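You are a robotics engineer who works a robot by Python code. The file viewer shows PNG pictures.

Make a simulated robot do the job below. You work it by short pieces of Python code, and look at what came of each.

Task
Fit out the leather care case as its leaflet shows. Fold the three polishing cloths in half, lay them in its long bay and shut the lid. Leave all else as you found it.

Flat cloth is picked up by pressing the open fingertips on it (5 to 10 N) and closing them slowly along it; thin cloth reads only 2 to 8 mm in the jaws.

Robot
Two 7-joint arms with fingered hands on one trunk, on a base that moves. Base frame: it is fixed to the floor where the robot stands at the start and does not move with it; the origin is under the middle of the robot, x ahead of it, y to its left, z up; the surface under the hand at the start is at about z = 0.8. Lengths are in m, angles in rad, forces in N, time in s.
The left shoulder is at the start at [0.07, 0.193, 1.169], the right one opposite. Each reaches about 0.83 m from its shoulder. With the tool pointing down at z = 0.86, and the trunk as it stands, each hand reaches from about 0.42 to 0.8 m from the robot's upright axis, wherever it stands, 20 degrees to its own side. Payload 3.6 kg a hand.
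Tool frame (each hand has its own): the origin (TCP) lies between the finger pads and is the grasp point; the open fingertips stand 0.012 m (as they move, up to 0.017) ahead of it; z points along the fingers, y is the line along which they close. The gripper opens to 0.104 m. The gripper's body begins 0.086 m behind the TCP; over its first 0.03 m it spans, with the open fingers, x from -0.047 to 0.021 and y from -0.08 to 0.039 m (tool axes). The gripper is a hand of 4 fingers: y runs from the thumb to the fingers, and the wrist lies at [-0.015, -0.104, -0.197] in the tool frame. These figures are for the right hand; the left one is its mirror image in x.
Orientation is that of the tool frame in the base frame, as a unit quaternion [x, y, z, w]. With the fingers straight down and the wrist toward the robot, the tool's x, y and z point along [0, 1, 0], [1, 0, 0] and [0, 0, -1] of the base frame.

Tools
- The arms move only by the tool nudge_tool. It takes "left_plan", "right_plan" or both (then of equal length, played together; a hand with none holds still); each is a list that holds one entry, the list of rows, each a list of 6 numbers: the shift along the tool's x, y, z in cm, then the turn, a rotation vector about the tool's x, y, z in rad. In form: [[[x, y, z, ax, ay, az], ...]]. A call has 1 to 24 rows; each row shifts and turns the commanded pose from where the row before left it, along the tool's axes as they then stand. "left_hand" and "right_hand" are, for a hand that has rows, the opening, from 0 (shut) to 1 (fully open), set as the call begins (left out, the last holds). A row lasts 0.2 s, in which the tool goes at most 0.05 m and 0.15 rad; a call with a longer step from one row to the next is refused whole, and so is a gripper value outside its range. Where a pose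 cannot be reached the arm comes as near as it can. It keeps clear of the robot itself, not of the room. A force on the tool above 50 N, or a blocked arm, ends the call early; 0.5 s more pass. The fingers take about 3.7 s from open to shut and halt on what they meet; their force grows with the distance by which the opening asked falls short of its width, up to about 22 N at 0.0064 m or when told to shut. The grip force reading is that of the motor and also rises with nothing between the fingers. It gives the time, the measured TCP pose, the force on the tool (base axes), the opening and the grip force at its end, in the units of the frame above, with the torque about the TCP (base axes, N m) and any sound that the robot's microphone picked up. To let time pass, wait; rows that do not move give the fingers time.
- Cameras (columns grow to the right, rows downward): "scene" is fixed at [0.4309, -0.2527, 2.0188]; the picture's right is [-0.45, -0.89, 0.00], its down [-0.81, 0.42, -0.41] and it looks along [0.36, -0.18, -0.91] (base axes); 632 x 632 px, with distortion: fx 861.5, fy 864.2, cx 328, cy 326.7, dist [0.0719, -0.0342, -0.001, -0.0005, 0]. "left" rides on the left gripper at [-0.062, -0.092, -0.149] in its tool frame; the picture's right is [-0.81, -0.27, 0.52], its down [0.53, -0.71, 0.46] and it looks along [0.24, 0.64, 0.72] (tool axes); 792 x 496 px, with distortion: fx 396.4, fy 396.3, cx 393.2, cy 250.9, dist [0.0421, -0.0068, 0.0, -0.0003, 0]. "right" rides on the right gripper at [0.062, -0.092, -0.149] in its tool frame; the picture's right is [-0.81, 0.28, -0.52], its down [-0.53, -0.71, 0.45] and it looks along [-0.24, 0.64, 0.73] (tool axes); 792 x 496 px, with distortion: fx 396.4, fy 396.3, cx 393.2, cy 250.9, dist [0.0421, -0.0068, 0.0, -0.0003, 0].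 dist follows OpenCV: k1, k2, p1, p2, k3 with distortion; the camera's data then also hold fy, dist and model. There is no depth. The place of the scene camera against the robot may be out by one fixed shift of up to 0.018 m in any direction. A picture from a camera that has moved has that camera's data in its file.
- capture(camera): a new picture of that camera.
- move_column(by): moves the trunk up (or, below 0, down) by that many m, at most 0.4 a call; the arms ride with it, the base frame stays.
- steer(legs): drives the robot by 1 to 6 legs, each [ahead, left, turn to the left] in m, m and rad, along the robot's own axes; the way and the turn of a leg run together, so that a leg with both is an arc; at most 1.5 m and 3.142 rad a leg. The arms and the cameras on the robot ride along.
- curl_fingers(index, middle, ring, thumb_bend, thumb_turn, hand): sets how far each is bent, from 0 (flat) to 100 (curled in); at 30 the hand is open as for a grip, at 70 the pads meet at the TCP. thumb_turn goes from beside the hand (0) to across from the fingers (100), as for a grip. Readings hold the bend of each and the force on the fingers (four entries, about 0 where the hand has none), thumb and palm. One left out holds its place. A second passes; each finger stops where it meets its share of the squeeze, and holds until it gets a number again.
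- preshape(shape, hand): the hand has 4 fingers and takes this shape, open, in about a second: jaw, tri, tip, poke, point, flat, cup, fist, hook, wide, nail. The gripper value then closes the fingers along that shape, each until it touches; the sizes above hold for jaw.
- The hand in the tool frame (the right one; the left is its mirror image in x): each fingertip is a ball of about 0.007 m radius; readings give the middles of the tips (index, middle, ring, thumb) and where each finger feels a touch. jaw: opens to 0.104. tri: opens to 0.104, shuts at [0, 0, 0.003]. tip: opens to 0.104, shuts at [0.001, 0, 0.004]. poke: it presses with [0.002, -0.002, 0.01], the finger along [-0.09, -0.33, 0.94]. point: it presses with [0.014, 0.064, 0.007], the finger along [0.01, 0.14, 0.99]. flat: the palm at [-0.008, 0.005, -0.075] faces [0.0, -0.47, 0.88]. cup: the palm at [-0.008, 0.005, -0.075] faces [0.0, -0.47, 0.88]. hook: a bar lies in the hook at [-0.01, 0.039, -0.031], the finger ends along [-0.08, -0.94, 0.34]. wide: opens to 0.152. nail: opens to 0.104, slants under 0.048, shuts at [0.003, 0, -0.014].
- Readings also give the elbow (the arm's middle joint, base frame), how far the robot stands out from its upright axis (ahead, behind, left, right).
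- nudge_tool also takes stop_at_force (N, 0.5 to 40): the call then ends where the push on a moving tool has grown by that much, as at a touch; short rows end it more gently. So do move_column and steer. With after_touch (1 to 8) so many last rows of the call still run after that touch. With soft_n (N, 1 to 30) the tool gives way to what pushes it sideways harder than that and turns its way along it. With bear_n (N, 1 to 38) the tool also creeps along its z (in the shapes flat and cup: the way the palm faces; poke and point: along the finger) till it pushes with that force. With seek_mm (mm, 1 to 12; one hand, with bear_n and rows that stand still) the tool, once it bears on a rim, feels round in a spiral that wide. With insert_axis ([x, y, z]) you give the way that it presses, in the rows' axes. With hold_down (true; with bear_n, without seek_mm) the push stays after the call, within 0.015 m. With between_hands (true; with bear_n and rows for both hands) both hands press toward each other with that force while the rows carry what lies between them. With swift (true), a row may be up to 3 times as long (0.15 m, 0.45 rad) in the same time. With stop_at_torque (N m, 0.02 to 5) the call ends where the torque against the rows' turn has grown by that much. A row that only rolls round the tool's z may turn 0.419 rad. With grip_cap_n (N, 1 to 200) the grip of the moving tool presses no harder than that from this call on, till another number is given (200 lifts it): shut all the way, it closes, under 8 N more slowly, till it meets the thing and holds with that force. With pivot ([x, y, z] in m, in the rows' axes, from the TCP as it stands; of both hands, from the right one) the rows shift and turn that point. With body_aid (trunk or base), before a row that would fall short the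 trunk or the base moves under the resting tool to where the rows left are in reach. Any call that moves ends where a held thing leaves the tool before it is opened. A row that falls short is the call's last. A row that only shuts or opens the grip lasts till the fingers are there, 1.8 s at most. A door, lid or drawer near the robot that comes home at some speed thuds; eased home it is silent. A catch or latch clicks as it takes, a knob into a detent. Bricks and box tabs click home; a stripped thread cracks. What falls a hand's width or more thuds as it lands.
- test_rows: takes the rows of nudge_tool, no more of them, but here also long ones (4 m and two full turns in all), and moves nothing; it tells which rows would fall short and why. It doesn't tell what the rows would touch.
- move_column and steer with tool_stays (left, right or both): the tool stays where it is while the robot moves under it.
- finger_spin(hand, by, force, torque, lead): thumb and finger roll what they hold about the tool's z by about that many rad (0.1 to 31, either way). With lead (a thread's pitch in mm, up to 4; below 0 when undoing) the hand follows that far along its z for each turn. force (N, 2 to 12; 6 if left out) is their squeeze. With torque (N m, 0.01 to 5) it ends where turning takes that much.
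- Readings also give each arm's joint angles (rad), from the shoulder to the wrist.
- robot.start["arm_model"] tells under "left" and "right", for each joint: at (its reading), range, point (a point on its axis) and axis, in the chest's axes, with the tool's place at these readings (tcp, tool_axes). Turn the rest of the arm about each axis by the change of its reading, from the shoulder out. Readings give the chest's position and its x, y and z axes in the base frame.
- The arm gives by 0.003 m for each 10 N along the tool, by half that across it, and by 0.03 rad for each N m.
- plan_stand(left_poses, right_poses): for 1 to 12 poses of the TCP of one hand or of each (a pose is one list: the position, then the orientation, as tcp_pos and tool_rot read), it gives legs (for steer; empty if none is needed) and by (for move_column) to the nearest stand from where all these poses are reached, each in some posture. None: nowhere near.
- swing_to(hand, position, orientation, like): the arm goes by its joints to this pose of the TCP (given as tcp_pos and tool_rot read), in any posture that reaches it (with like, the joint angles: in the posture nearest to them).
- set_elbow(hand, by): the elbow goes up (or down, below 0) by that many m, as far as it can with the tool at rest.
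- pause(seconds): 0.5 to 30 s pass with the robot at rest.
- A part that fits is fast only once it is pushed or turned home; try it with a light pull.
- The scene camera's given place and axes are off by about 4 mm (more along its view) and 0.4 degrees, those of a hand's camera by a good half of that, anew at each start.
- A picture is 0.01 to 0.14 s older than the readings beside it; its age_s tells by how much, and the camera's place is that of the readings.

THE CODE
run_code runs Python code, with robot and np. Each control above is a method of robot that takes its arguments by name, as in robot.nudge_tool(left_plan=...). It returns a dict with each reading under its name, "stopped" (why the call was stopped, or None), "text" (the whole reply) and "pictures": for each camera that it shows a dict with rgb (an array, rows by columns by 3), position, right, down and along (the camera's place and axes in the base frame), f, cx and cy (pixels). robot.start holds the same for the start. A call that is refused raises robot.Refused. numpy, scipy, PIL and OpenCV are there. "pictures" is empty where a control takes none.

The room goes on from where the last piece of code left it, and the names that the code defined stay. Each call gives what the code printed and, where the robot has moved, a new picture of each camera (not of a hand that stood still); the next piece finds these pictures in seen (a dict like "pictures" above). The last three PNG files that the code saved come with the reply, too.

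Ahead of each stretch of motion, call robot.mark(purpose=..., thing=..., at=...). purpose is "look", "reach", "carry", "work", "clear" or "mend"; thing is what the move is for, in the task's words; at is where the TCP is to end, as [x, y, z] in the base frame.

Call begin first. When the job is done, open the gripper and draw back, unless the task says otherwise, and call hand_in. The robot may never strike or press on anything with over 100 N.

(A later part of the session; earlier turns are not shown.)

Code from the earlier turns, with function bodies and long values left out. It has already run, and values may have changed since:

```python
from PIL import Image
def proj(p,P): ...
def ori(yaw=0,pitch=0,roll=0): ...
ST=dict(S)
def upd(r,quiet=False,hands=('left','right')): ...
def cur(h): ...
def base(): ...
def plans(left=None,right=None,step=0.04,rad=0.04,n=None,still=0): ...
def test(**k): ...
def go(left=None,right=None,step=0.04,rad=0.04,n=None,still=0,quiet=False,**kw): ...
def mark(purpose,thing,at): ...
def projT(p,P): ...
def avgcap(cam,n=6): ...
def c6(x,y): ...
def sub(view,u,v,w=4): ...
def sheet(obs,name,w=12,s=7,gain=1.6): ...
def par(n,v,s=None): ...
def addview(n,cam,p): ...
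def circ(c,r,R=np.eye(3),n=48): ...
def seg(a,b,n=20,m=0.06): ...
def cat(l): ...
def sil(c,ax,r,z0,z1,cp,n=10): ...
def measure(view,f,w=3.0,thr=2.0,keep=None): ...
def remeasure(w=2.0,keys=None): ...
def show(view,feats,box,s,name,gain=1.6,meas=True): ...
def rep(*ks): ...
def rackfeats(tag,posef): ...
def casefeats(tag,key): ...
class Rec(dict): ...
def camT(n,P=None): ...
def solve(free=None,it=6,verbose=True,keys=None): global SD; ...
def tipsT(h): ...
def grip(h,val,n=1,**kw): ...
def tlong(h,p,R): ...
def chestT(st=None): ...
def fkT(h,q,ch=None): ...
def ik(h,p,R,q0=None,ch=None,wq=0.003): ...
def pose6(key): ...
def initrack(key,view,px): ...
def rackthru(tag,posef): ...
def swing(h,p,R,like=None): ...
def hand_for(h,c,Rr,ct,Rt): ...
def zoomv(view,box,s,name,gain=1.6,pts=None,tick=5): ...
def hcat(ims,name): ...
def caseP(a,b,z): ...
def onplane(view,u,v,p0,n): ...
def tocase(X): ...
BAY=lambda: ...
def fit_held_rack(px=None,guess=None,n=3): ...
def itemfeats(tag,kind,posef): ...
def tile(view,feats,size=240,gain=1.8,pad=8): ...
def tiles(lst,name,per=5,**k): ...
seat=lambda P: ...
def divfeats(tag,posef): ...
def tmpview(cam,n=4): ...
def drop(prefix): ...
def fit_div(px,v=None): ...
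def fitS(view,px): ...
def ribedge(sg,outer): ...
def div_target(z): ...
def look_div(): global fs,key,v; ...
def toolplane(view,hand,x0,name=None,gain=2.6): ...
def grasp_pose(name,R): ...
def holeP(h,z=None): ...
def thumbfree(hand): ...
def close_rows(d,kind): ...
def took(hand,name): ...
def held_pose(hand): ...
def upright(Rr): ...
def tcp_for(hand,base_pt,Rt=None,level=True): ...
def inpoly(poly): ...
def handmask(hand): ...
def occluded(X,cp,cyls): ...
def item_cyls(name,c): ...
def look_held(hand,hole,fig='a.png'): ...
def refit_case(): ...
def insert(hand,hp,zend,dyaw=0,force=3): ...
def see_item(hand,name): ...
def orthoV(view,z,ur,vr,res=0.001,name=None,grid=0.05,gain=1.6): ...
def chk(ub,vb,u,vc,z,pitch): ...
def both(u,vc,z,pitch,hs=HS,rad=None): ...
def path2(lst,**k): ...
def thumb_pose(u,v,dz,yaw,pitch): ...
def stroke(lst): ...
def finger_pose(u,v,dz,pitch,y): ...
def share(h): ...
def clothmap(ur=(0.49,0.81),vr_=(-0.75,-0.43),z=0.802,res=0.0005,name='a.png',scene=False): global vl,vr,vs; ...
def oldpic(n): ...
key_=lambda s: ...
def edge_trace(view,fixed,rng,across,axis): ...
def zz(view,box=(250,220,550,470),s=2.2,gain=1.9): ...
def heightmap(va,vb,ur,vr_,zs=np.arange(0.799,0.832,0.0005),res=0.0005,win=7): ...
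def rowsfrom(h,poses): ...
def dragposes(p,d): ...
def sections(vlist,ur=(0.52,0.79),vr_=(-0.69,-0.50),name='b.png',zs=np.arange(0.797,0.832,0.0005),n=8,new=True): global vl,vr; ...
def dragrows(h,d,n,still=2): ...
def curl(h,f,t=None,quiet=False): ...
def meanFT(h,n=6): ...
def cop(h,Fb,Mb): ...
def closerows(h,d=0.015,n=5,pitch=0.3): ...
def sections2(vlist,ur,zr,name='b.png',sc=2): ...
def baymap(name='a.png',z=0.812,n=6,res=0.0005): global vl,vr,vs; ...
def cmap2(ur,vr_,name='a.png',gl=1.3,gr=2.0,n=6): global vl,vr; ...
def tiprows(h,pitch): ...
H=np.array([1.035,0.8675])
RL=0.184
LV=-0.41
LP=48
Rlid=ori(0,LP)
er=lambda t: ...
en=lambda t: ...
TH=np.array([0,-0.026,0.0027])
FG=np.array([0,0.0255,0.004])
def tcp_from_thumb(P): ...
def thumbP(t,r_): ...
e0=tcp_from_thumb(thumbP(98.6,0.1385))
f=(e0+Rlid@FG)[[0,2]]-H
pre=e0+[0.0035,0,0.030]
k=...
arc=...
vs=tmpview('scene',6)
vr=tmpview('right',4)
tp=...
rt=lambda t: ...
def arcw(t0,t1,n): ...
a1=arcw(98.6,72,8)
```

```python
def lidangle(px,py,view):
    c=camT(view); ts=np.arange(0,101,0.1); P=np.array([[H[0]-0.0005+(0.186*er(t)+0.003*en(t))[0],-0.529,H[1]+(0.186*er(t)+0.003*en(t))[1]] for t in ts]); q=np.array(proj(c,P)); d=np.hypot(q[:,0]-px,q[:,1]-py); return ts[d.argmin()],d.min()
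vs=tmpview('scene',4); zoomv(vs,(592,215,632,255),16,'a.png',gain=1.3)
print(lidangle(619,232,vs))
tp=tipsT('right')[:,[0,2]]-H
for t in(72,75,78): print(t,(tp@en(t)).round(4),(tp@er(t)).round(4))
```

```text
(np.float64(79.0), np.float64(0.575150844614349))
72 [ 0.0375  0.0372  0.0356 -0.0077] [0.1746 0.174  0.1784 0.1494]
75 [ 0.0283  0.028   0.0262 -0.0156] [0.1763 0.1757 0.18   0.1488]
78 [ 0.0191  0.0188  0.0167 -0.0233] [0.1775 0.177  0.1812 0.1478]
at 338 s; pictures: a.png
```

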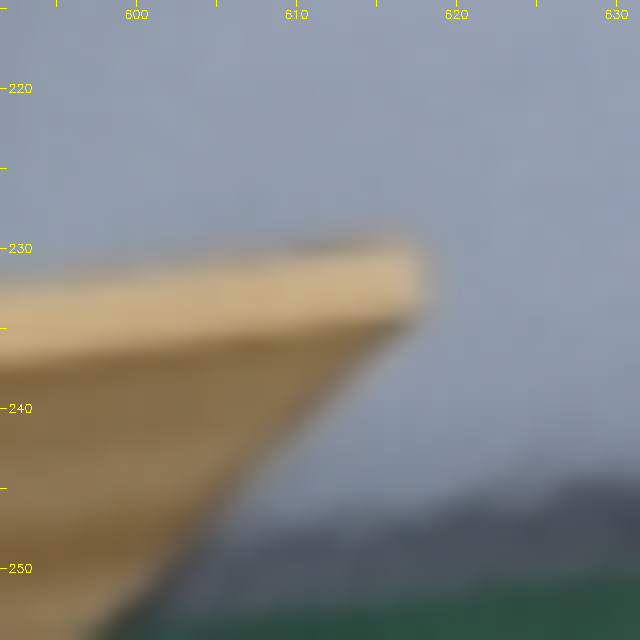

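```python
TH=np.array([0,-0.0187,0.003]); FG=np.array([0,0.018,0.004])
rt=lambda t:np.interp(t,[8,42,60,76],[0.180,0.175,0.166,0.157])
a2=arcw(70,8,14)
mark('work','lid',a2[-1][0])
go(right=[(p_,R_,0.005) for p_,R_ in a2[:-1]]+[a2[-1]],n=18,right_hand=0.2)
r=robot.capture(camera='right')
print(ST['right_finger forces'],tipsT('right').round(4),ST['text'])
vs=tmpview('scene',4); vr=tmpview('right',4); vl=tmpview('left',4)
zoomv(vr,(200,200,520,470),4,'a.png',gain=2.0,tick=20)
```

```text
t 341.5 stopped: None
right T [ 0.8666 -0.4083  0.9006] ypr [ 0.2 48.1 -0.1] F [-0.7 -0.9 -0.8] gap 0.0216 grip 0.2
["right joints allow a turn about the tool's z of: [2.269, -5.585]"]
[0.1, 0.0, 0.0, 0.1, 1.0, 0.0] [[ 0.881  -0.4025  0.9102]
 [ 0.8806 -0.4196  0.9109]
 [ 0.8787 -0.4355  0.9139]
 [ 0.8561 -0.4085  0.8842]] t: 0.0
left_tcp_pos: [0.4973, -0.0242, 0.9501]
left_tool_rot: [0.707, 0.707, 0.0, 0.0]
left_force: [0.0, 0.0, 0.0]
left_ft_torque: [0.0, 0.0, 0.0]
left_finger_gap: 0.1037
left_finger_force: 0.1
left_shape: jaw
left_bend: [30.0, 30.0, 30.0, 30.0, 97.0]
left_finger forces: [0.0, 0.0, 0.0, 0.0, 0.1, 0.0]
left_fingertips: [[-0.0063, 0.0581, 0.0034], [0.0118, 0.0588, 0.004], [0.0281, 0.0598, -0.0001], [0.0002, -0.06, 0.002]]
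left_joint angles: [1.843, 0.363, -1.412, 1.967, 0.761, -1.695, 1.485]
left_elbow: [0.366, 0.276, 1.109]
right_tcp_pos: [0.3616, -0.4565, 0.9873]
right_tool_rot: [0.708, 0.706, 0.001, 0.002]
right_force: [0.0, 0.0, 0.0]
right_ft_torque: [0.0, 0.0, 0.0]
right_finger_gap: 0.1037
right_finger_force: 0.0
right_shape: jaw
right_bend: [30.0, 30.0, 30.0, 30.0, 97.0]
right_finger forces: [0.0, 0.0, 0.0, 0.0, 0.1, 0.0]
right_fingertips: [[0.0056, 0.0583, 0.002], [-0.0113, 0.0594, 0.0044], [-0.0278, 0.0591, 0.0002], [-0.0001, -0.0589, 0.0024]]
right_joint angles: [0.67, 2.388, -0.859, 2.157, -0.452, 0.134, 2.517]
right_elbow: [0.051, -0.422, 1.382]
trunk travel left (down, up): [-0.403, 0.133]
robot x, y, heading: [0.0018, -0.0004, -0.001]
stands out: [0.57, 0.26, 0.34, 0.55]
chest position: [0.0524, -0.0, 1.1789]
chest axes: [[0.8827, 0.0, -0.47], [0.0, 1.0, 0.0], [0.47, 0.0, 0.8827]]
at 341 s; pictures: scene, right, a.png
```

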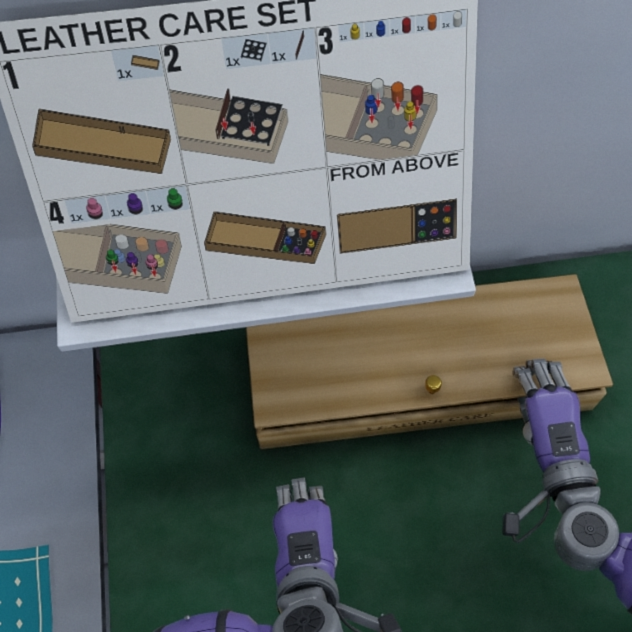

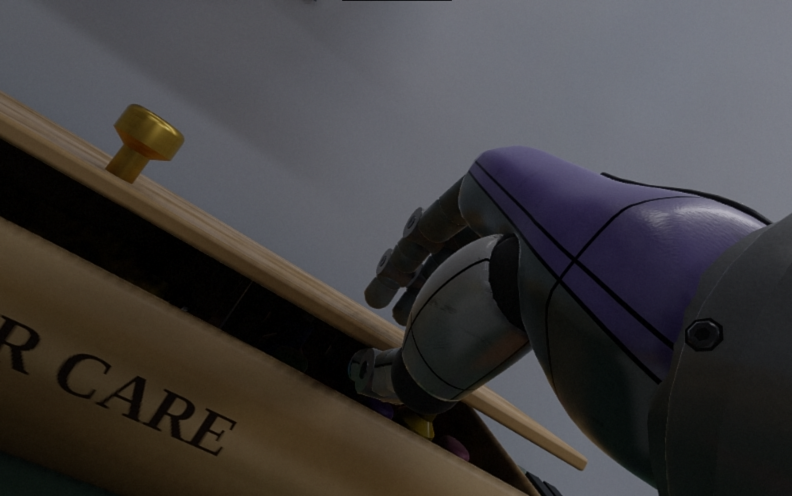

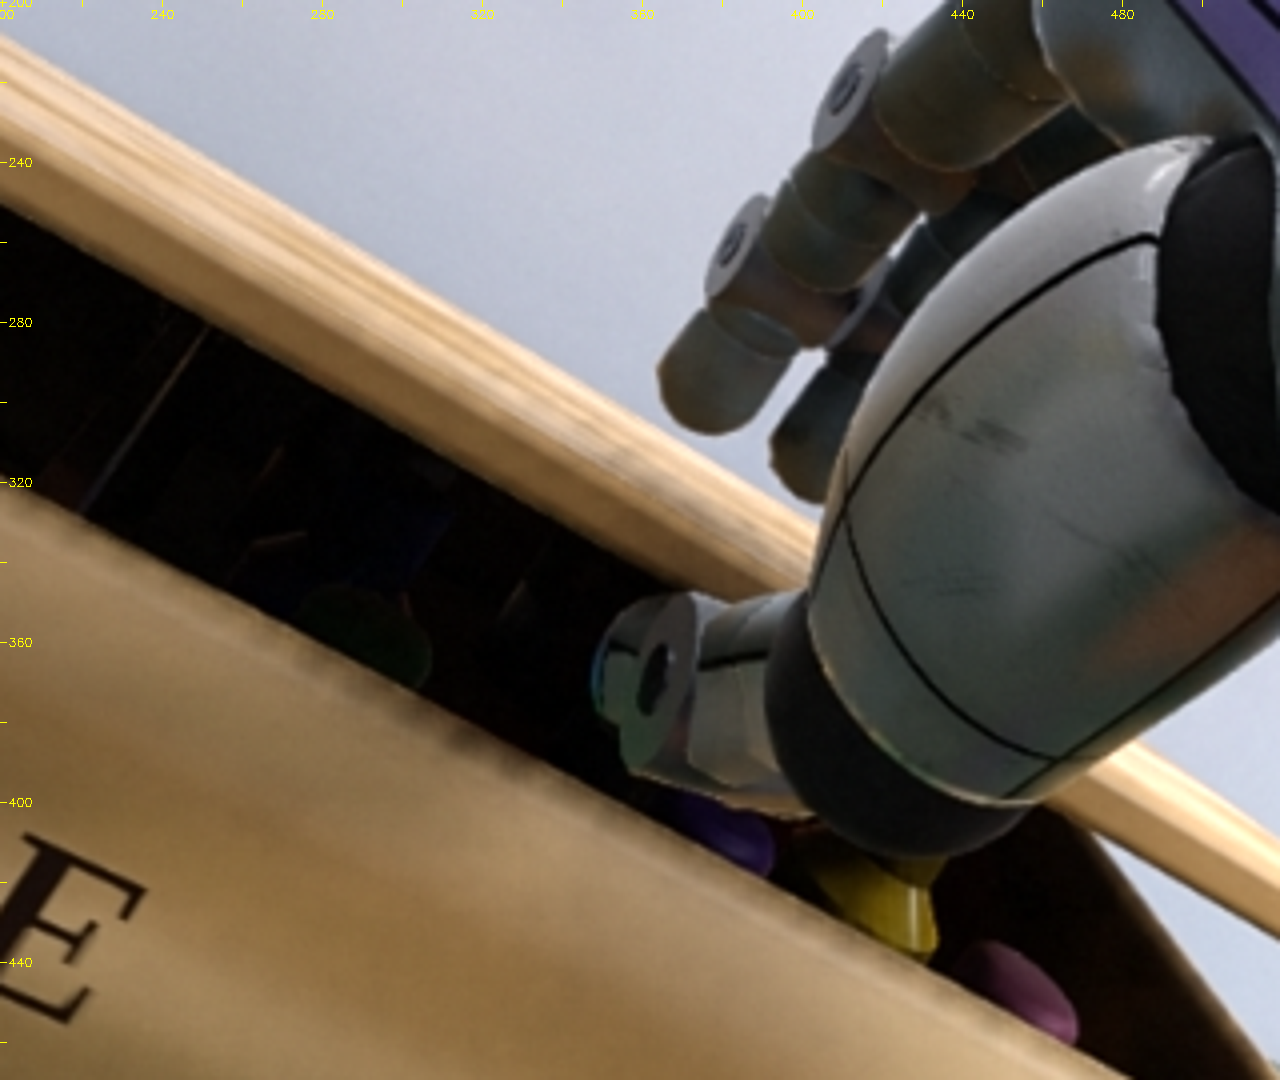

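```python
print(cur('right')); print(tipsT('right'))
print([k for k in ST.keys()])
a=robot.capture(camera='right'); b=robot.capture(camera='scene'); c=robot.capture(camera='left')
from PIL import Image
Image.fromarray(a['pictures']['right']['rgb']).save('r.png')
Image.fromarray(b['pictures']['scene']['rgb']).save('s.png')
Image.fromarray(c['pictures']['left']['rgb']).save('l.png')
```

```text
(array([ 0.8666, -0.4083,  0.9006]), array([[-0.003 ,  0.6674,  0.7447],
       [ 1.    ,  0.0028,  0.0015],
       [-0.0011,  0.7447, -0.6674]]))
[[ 0.881  -0.4025  0.9102]
 [ 0.8806 -0.4196  0.9109]
 [ 0.8787 -0.4355  0.9139]
 [ 0.8561 -0.4085  0.8842]]
['stopped', 'text', 't', 'left_tcp_pos', 'left_tool_rot', 'left_force', 'left_ft_torque', 'left_finger_gap', 'left_finger_force', 'left_shape', 'left_bend', 'left_finger forces', 'left_fingertips', 'left_joint angles', 'left_elbow', 'right_tcp_pos', 'right_tool_rot', 'right_force', 'right_ft_torque', 'right_finger_gap', 'right_finger_force', 'right_shape', 'right_bend', 'right_finger forces', 'right_fingertips', 'right_joint angles', 'right_elbow', 'trunk travel left (down, up)', 'robot x, y, heading', 'stands out', 'chest position', 'chest axes', 'pictures', 'arm_model', "left joints allow a turn about the tool's z of", 'left_mean force', 'left_touch', 'right_mean force', 'stopped in row 3 (left hand)', 'stopped in row 5 (left hand)', 'stopped in row 9 (left hand)', "right joints allow a turn about the tool's z of", 'right_touch', 'stopped in row 1 (left hand)', 'stopped in row 4 (right hand)', 'right hand out of reach, approached as far as the arm can', 'stopped in row 2 (left hand)']
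at 341 s; pictures: r.png, s.png, l.png
```

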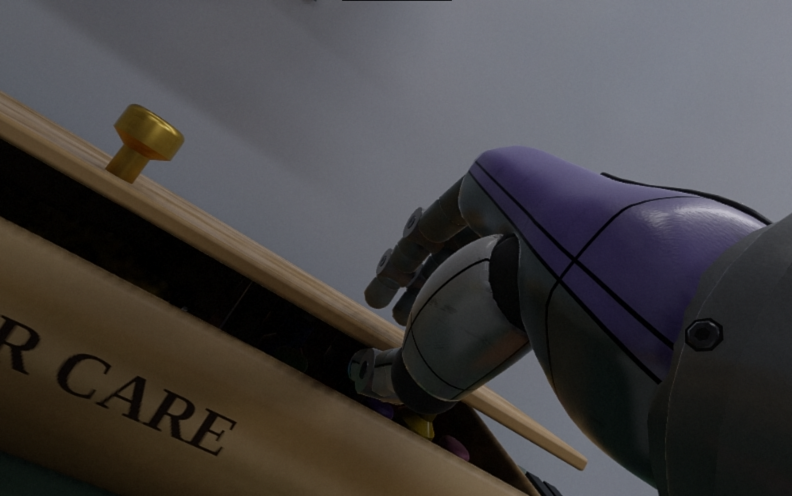

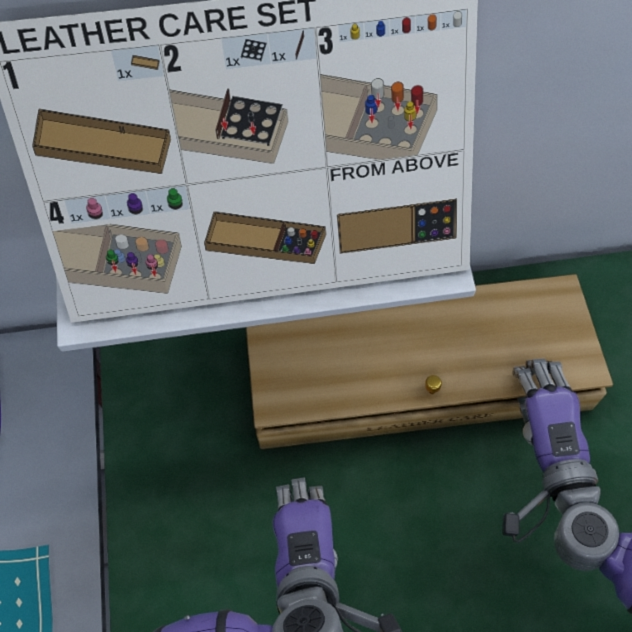

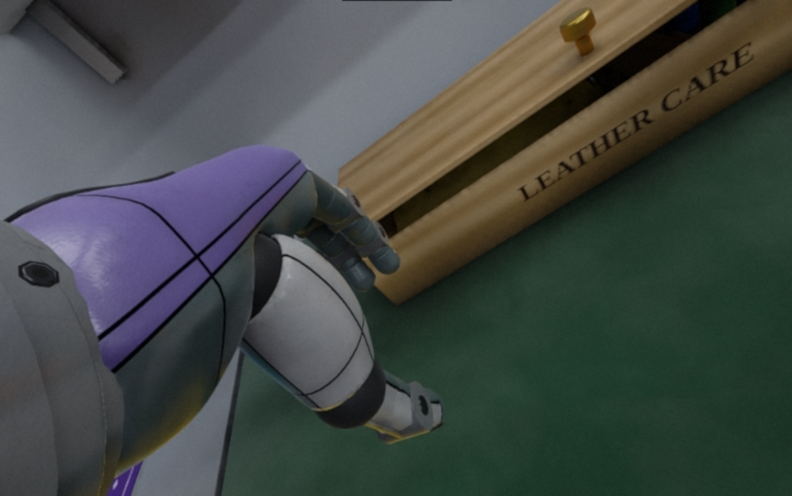

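```python
U0,Z0=0.851,0.8675
path=[(-3.5,15.6),(-1.9,14.4),(-0.3,13.2),(1.2,12.0),(2.6,10.9),(3.8,9.8),(4.6,8.6),(5.0,7.3),(5.2,6.0)]
poses=[(tcp_from_thumb([U0-d/1000,Z0+h/1000]),Rlid) for d,h in path]
for p,_ in poses: print(p)
```

```text
[ 0.8648 -0.41    0.899 ]
[ 0.8632 -0.41    0.8978]
[ 0.8616 -0.41    0.8966]
[ 0.8601 -0.41    0.8954]
[ 0.8587 -0.41    0.8943]
[ 0.8575 -0.41    0.8932]
[ 0.8567 -0.41    0.892 ]
[ 0.8563 -0.41    0.8907]
[ 0.8561 -0.41    0.8894]
at 341 s; pictures: none, as the robot has not moved
```

```python
p0,R0=cur('right')
poses=[(np.array([p[0],p0[1],p[2]]),R0) for p,_ in poses]
rows=rowsfrom('right',poses)
print(np.array(rows).round(3))
mark('work','lid',poses[-1][0])
r=upd(robot.nudge_tool(right_plan=[rows] if np.array(rows).ndim==2 else rows,stop_at_force=5),hands=('right',))
print(tipsT('right')); print(ST['right_finger forces'],r.get('right_touch'))
```

```text
[[ 0.001 -0.241 -0.03   0.     0.     0.   ]
 [ 0.001 -0.196 -0.039  0.     0.     0.   ]
 [ 0.001 -0.196 -0.039  0.     0.     0.   ]
 [ 0.001 -0.189 -0.032  0.     0.     0.   ]
 [ 0.001 -0.175 -0.031  0.     0.     0.   ]
 [ 0.    -0.162 -0.016  0.     0.     0.   ]
 [ 0.    -0.143  0.021  0.     0.     0.   ]
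 [ 0.    -0.124  0.057  0.     0.     0.   ]
 [ 0.    -0.11   0.072  0.     0.     0.   ]]
t 343.8 stopped: None
right T [ 0.8562 -0.4086  0.8899] ypr [ 0.1 48.1 -0.1] F [-0.3 -0.9  2.9] gap 0.0208 grip 0.1
["right joints allow a turn about the tool's z of: [2.269, -5.585]"]
[[ 0.8706 -0.4028  0.8995]
 [ 0.8701 -0.4199  0.9002]
 [ 0.8682 -0.4358  0.9032]
 [ 0.8488 -0.4079  0.8784]]
[0.0, 0.1, 0.1, 0.0, 5.1, 0.0] [None, None, None, [0.0031, -0.0153, 0.0076]]
at 344 s; pictures: scene, right
```

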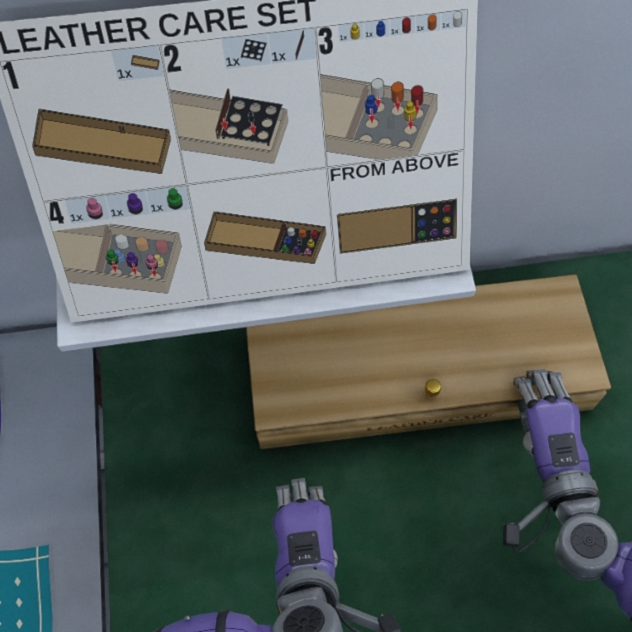

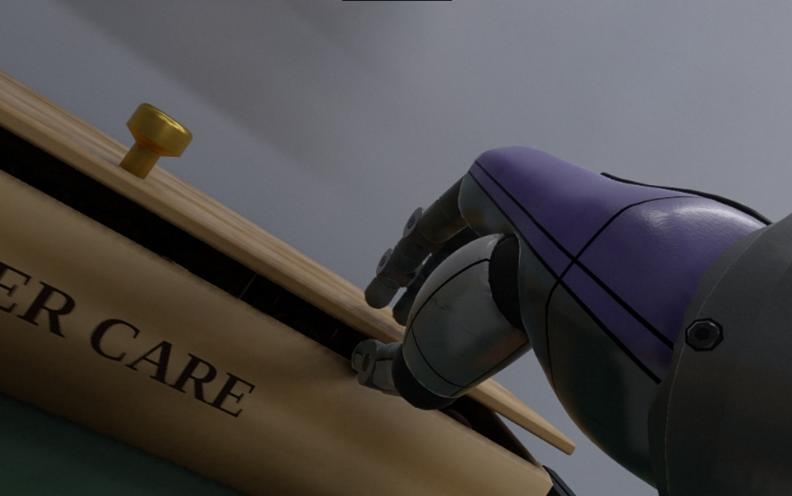

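```python
p0,R0=cur('right')
offs=[(-0.8,0.8),(-1.8,1.4),(-2.8,1.6),(-3.8,1.2),(-4.6,0.2),(-5.3,-1.0),(-5.9,-2.2),(-6.4,-3.4),(-6.9,-4.6)]
poses=[(p0+np.array([a,0,b])/1000,R0) for a,b in offs]
rows=rowsfrom('right',poses)
mark('work','lid',poses[-1][0])
r=upd(robot.nudge_tool(right_plan=[rows] if np.array(rows).ndim==2 else rows,stop_at_force=5),hands=('right',))
print(tipsT('right')); print(ST['right_finger forces'],r.get('right_touch'))
```

```text
t 346.0 stopped: None
right T [ 0.8493 -0.4092  0.8846] ypr [ 0.2 48.  -0.2] F [-0.8 -0.9  0.2] gap 0.0219 grip 0.1
["right joints allow a turn about the tool's z of: [2.269, -5.585]", 'heard: thud']
[[ 0.8637 -0.4034  0.8942]
 [ 0.8633 -0.4205  0.8949]
 [ 0.8614 -0.4364  0.8979]
 [ 0.8383 -0.4095  0.868 ]]
[0.0, 0.0, 0.1, 0.0, 0.0, 0.1] None
at 346 s; pictures: scene, right
```

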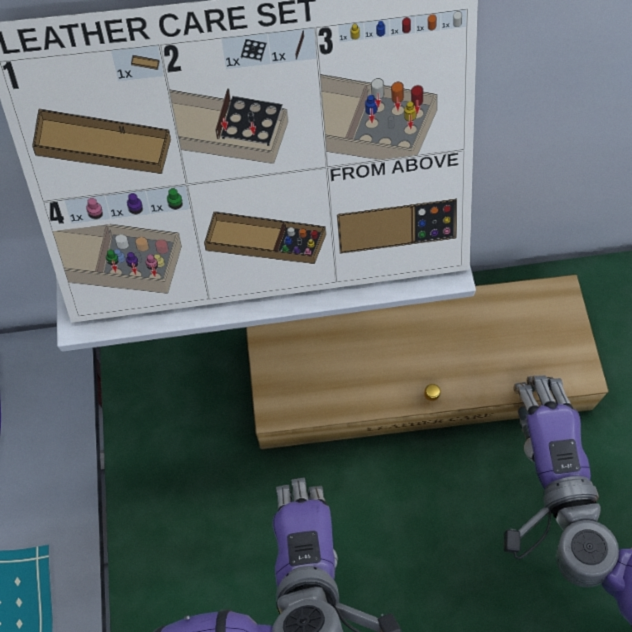

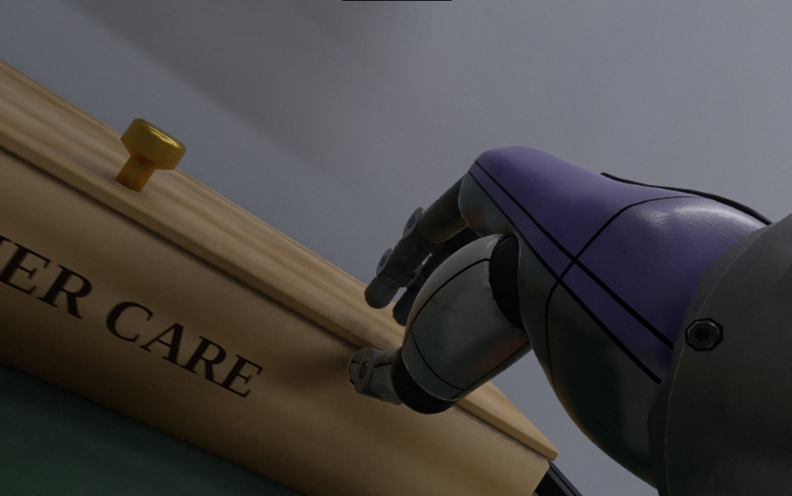

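```python
vr=tmpview('right'); vl=tmpview('left')
zoomv(vr,(0,100,600,496),2,'r.png',gain=2.0,tick=50)
zoomv(vl,(320,0,792,320),2.5,'l.png',gain=1.8,tick=50)
```

```text
at 346 s; pictures: r.png, l.png
```

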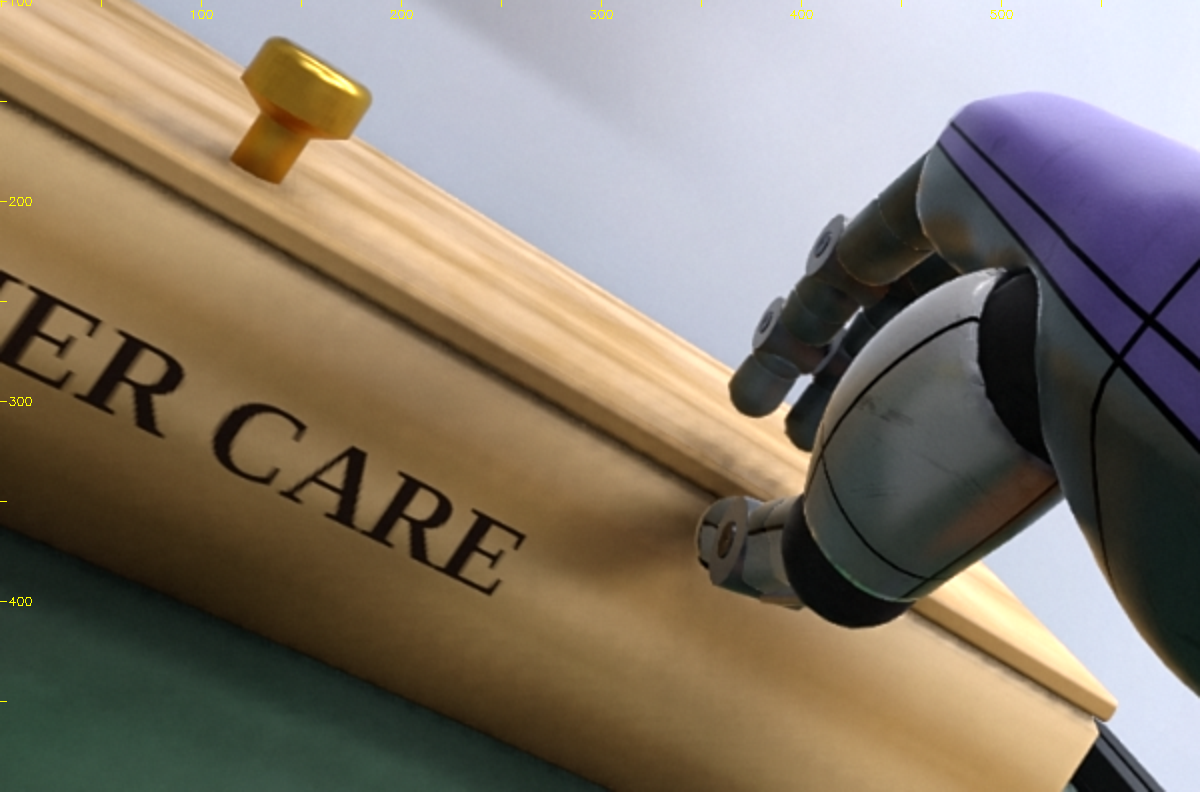

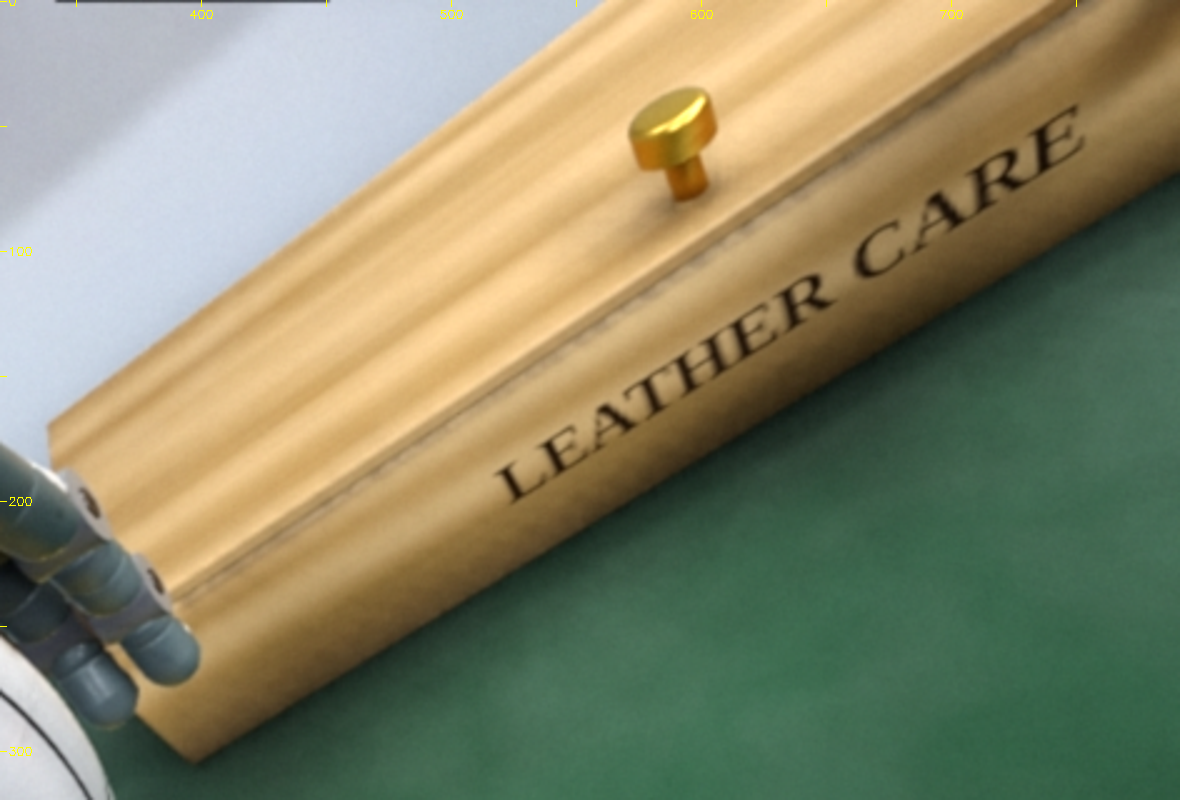

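```python
p0,R0=cur('right')
tgt=np.array([0.72,-0.41,0.975])
path=[(p0+np.array([-0.025,0,0.012]),R0),(tgt,ori(0,35))]
print(test(right=path,step=0.02))
```

```text
10 rows: every row is in reach
True
at 346 s; pictures: scene
```

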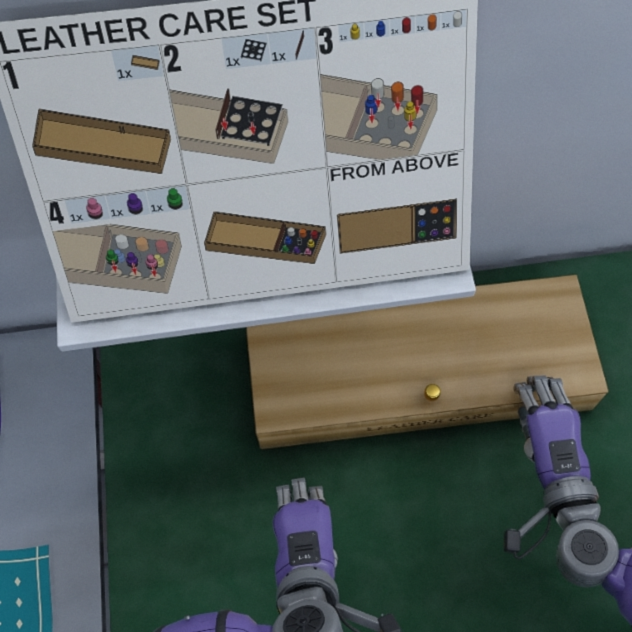

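```python
mark('clear','lid',tgt)
pl_=plans(None,path,0.02,0.04,None,0)
nrows=len(pl_['right_plan'][0])
r=upd(robot.nudge_tool(right_plan=pl_['right_plan'],left_plan=[[[0,0,0,0,0,0]]*nrows],right_hand=1.0,left_hand=1.0))
print(tipsT('right'),tipsT('left'))
```

```text
t 348.4 stopped: None
left T [ 0.7001 -0.1002  0.9353] ypr [ 0.1 12.1  0.1] F [0.3 0.5 0.1] gap 0.0972 grip 0.1
right T [ 0.7195 -0.4095  0.9751] ypr [-0.2 35.   0.1] F [-0.6 -0.9 -0.1] gap 0.0975 grip 0.1
["left joints allow a turn about the tool's z of: [4.189, -1.571]", "right joints allow a turn about the tool's z of: [1.571, -4.363]"]
[[ 0.7661 -0.404   1.002 ]
 [ 0.7702 -0.4213  1.0058]
 [ 0.7676 -0.4364  1.0091]
 [ 0.6722 -0.4094  0.9404]] [[ 0.7566 -0.106   0.9446]
 [ 0.7586 -0.0897  0.9437]
 [ 0.7581 -0.0719  0.9465]
 [ 0.6429 -0.0999  0.9205]]
at 349 s; pictures: scene, right, left
```

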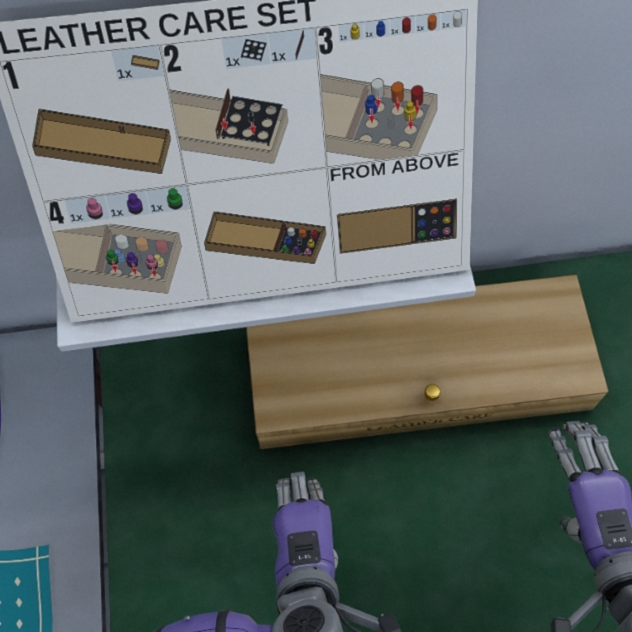

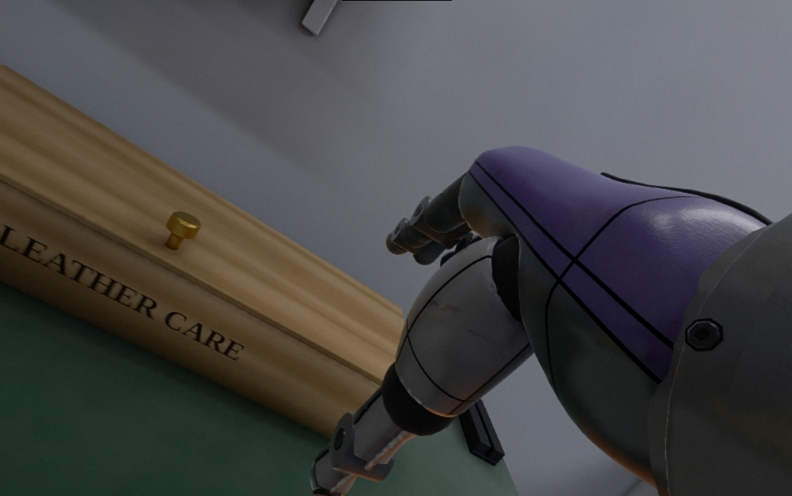

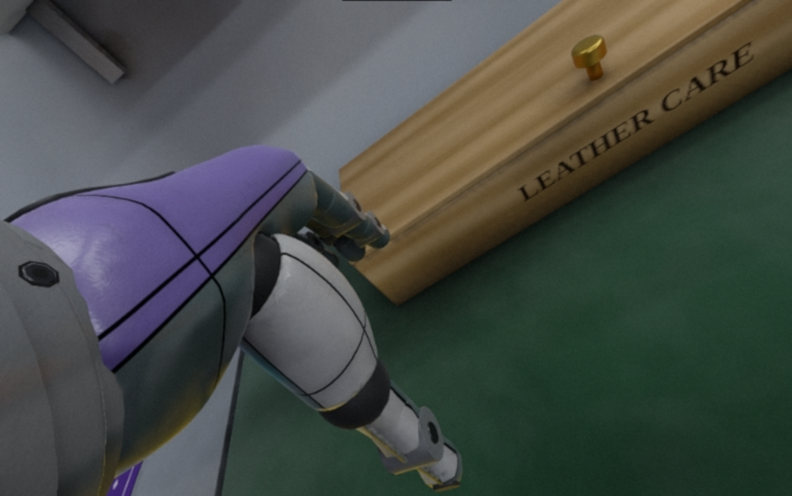

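```python
s0=robot.start['pictures']['scene']['rgb']; s1=robot.capture(camera='scene')['pictures']['scene']['rgb']
Image.fromarray(np.hstack([s0,s1])).save('cmp.png')
```

```text
at 351 s; pictures: cmp.png
```

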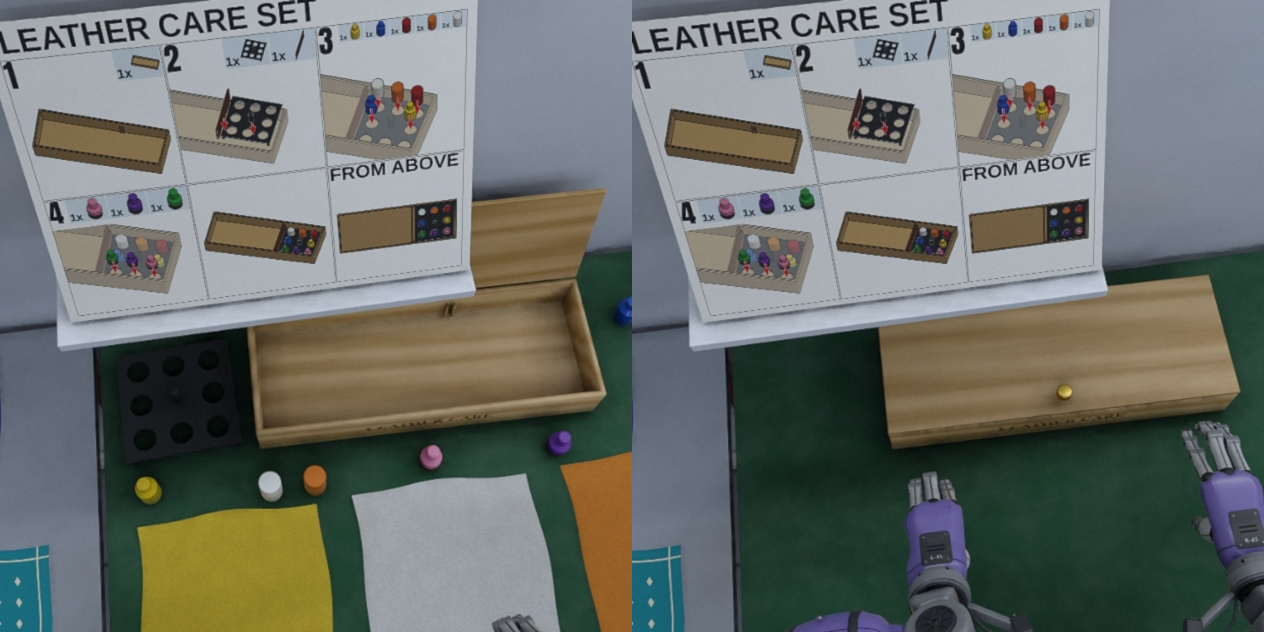

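Request:
hand_in()

```text
Handed in.
```

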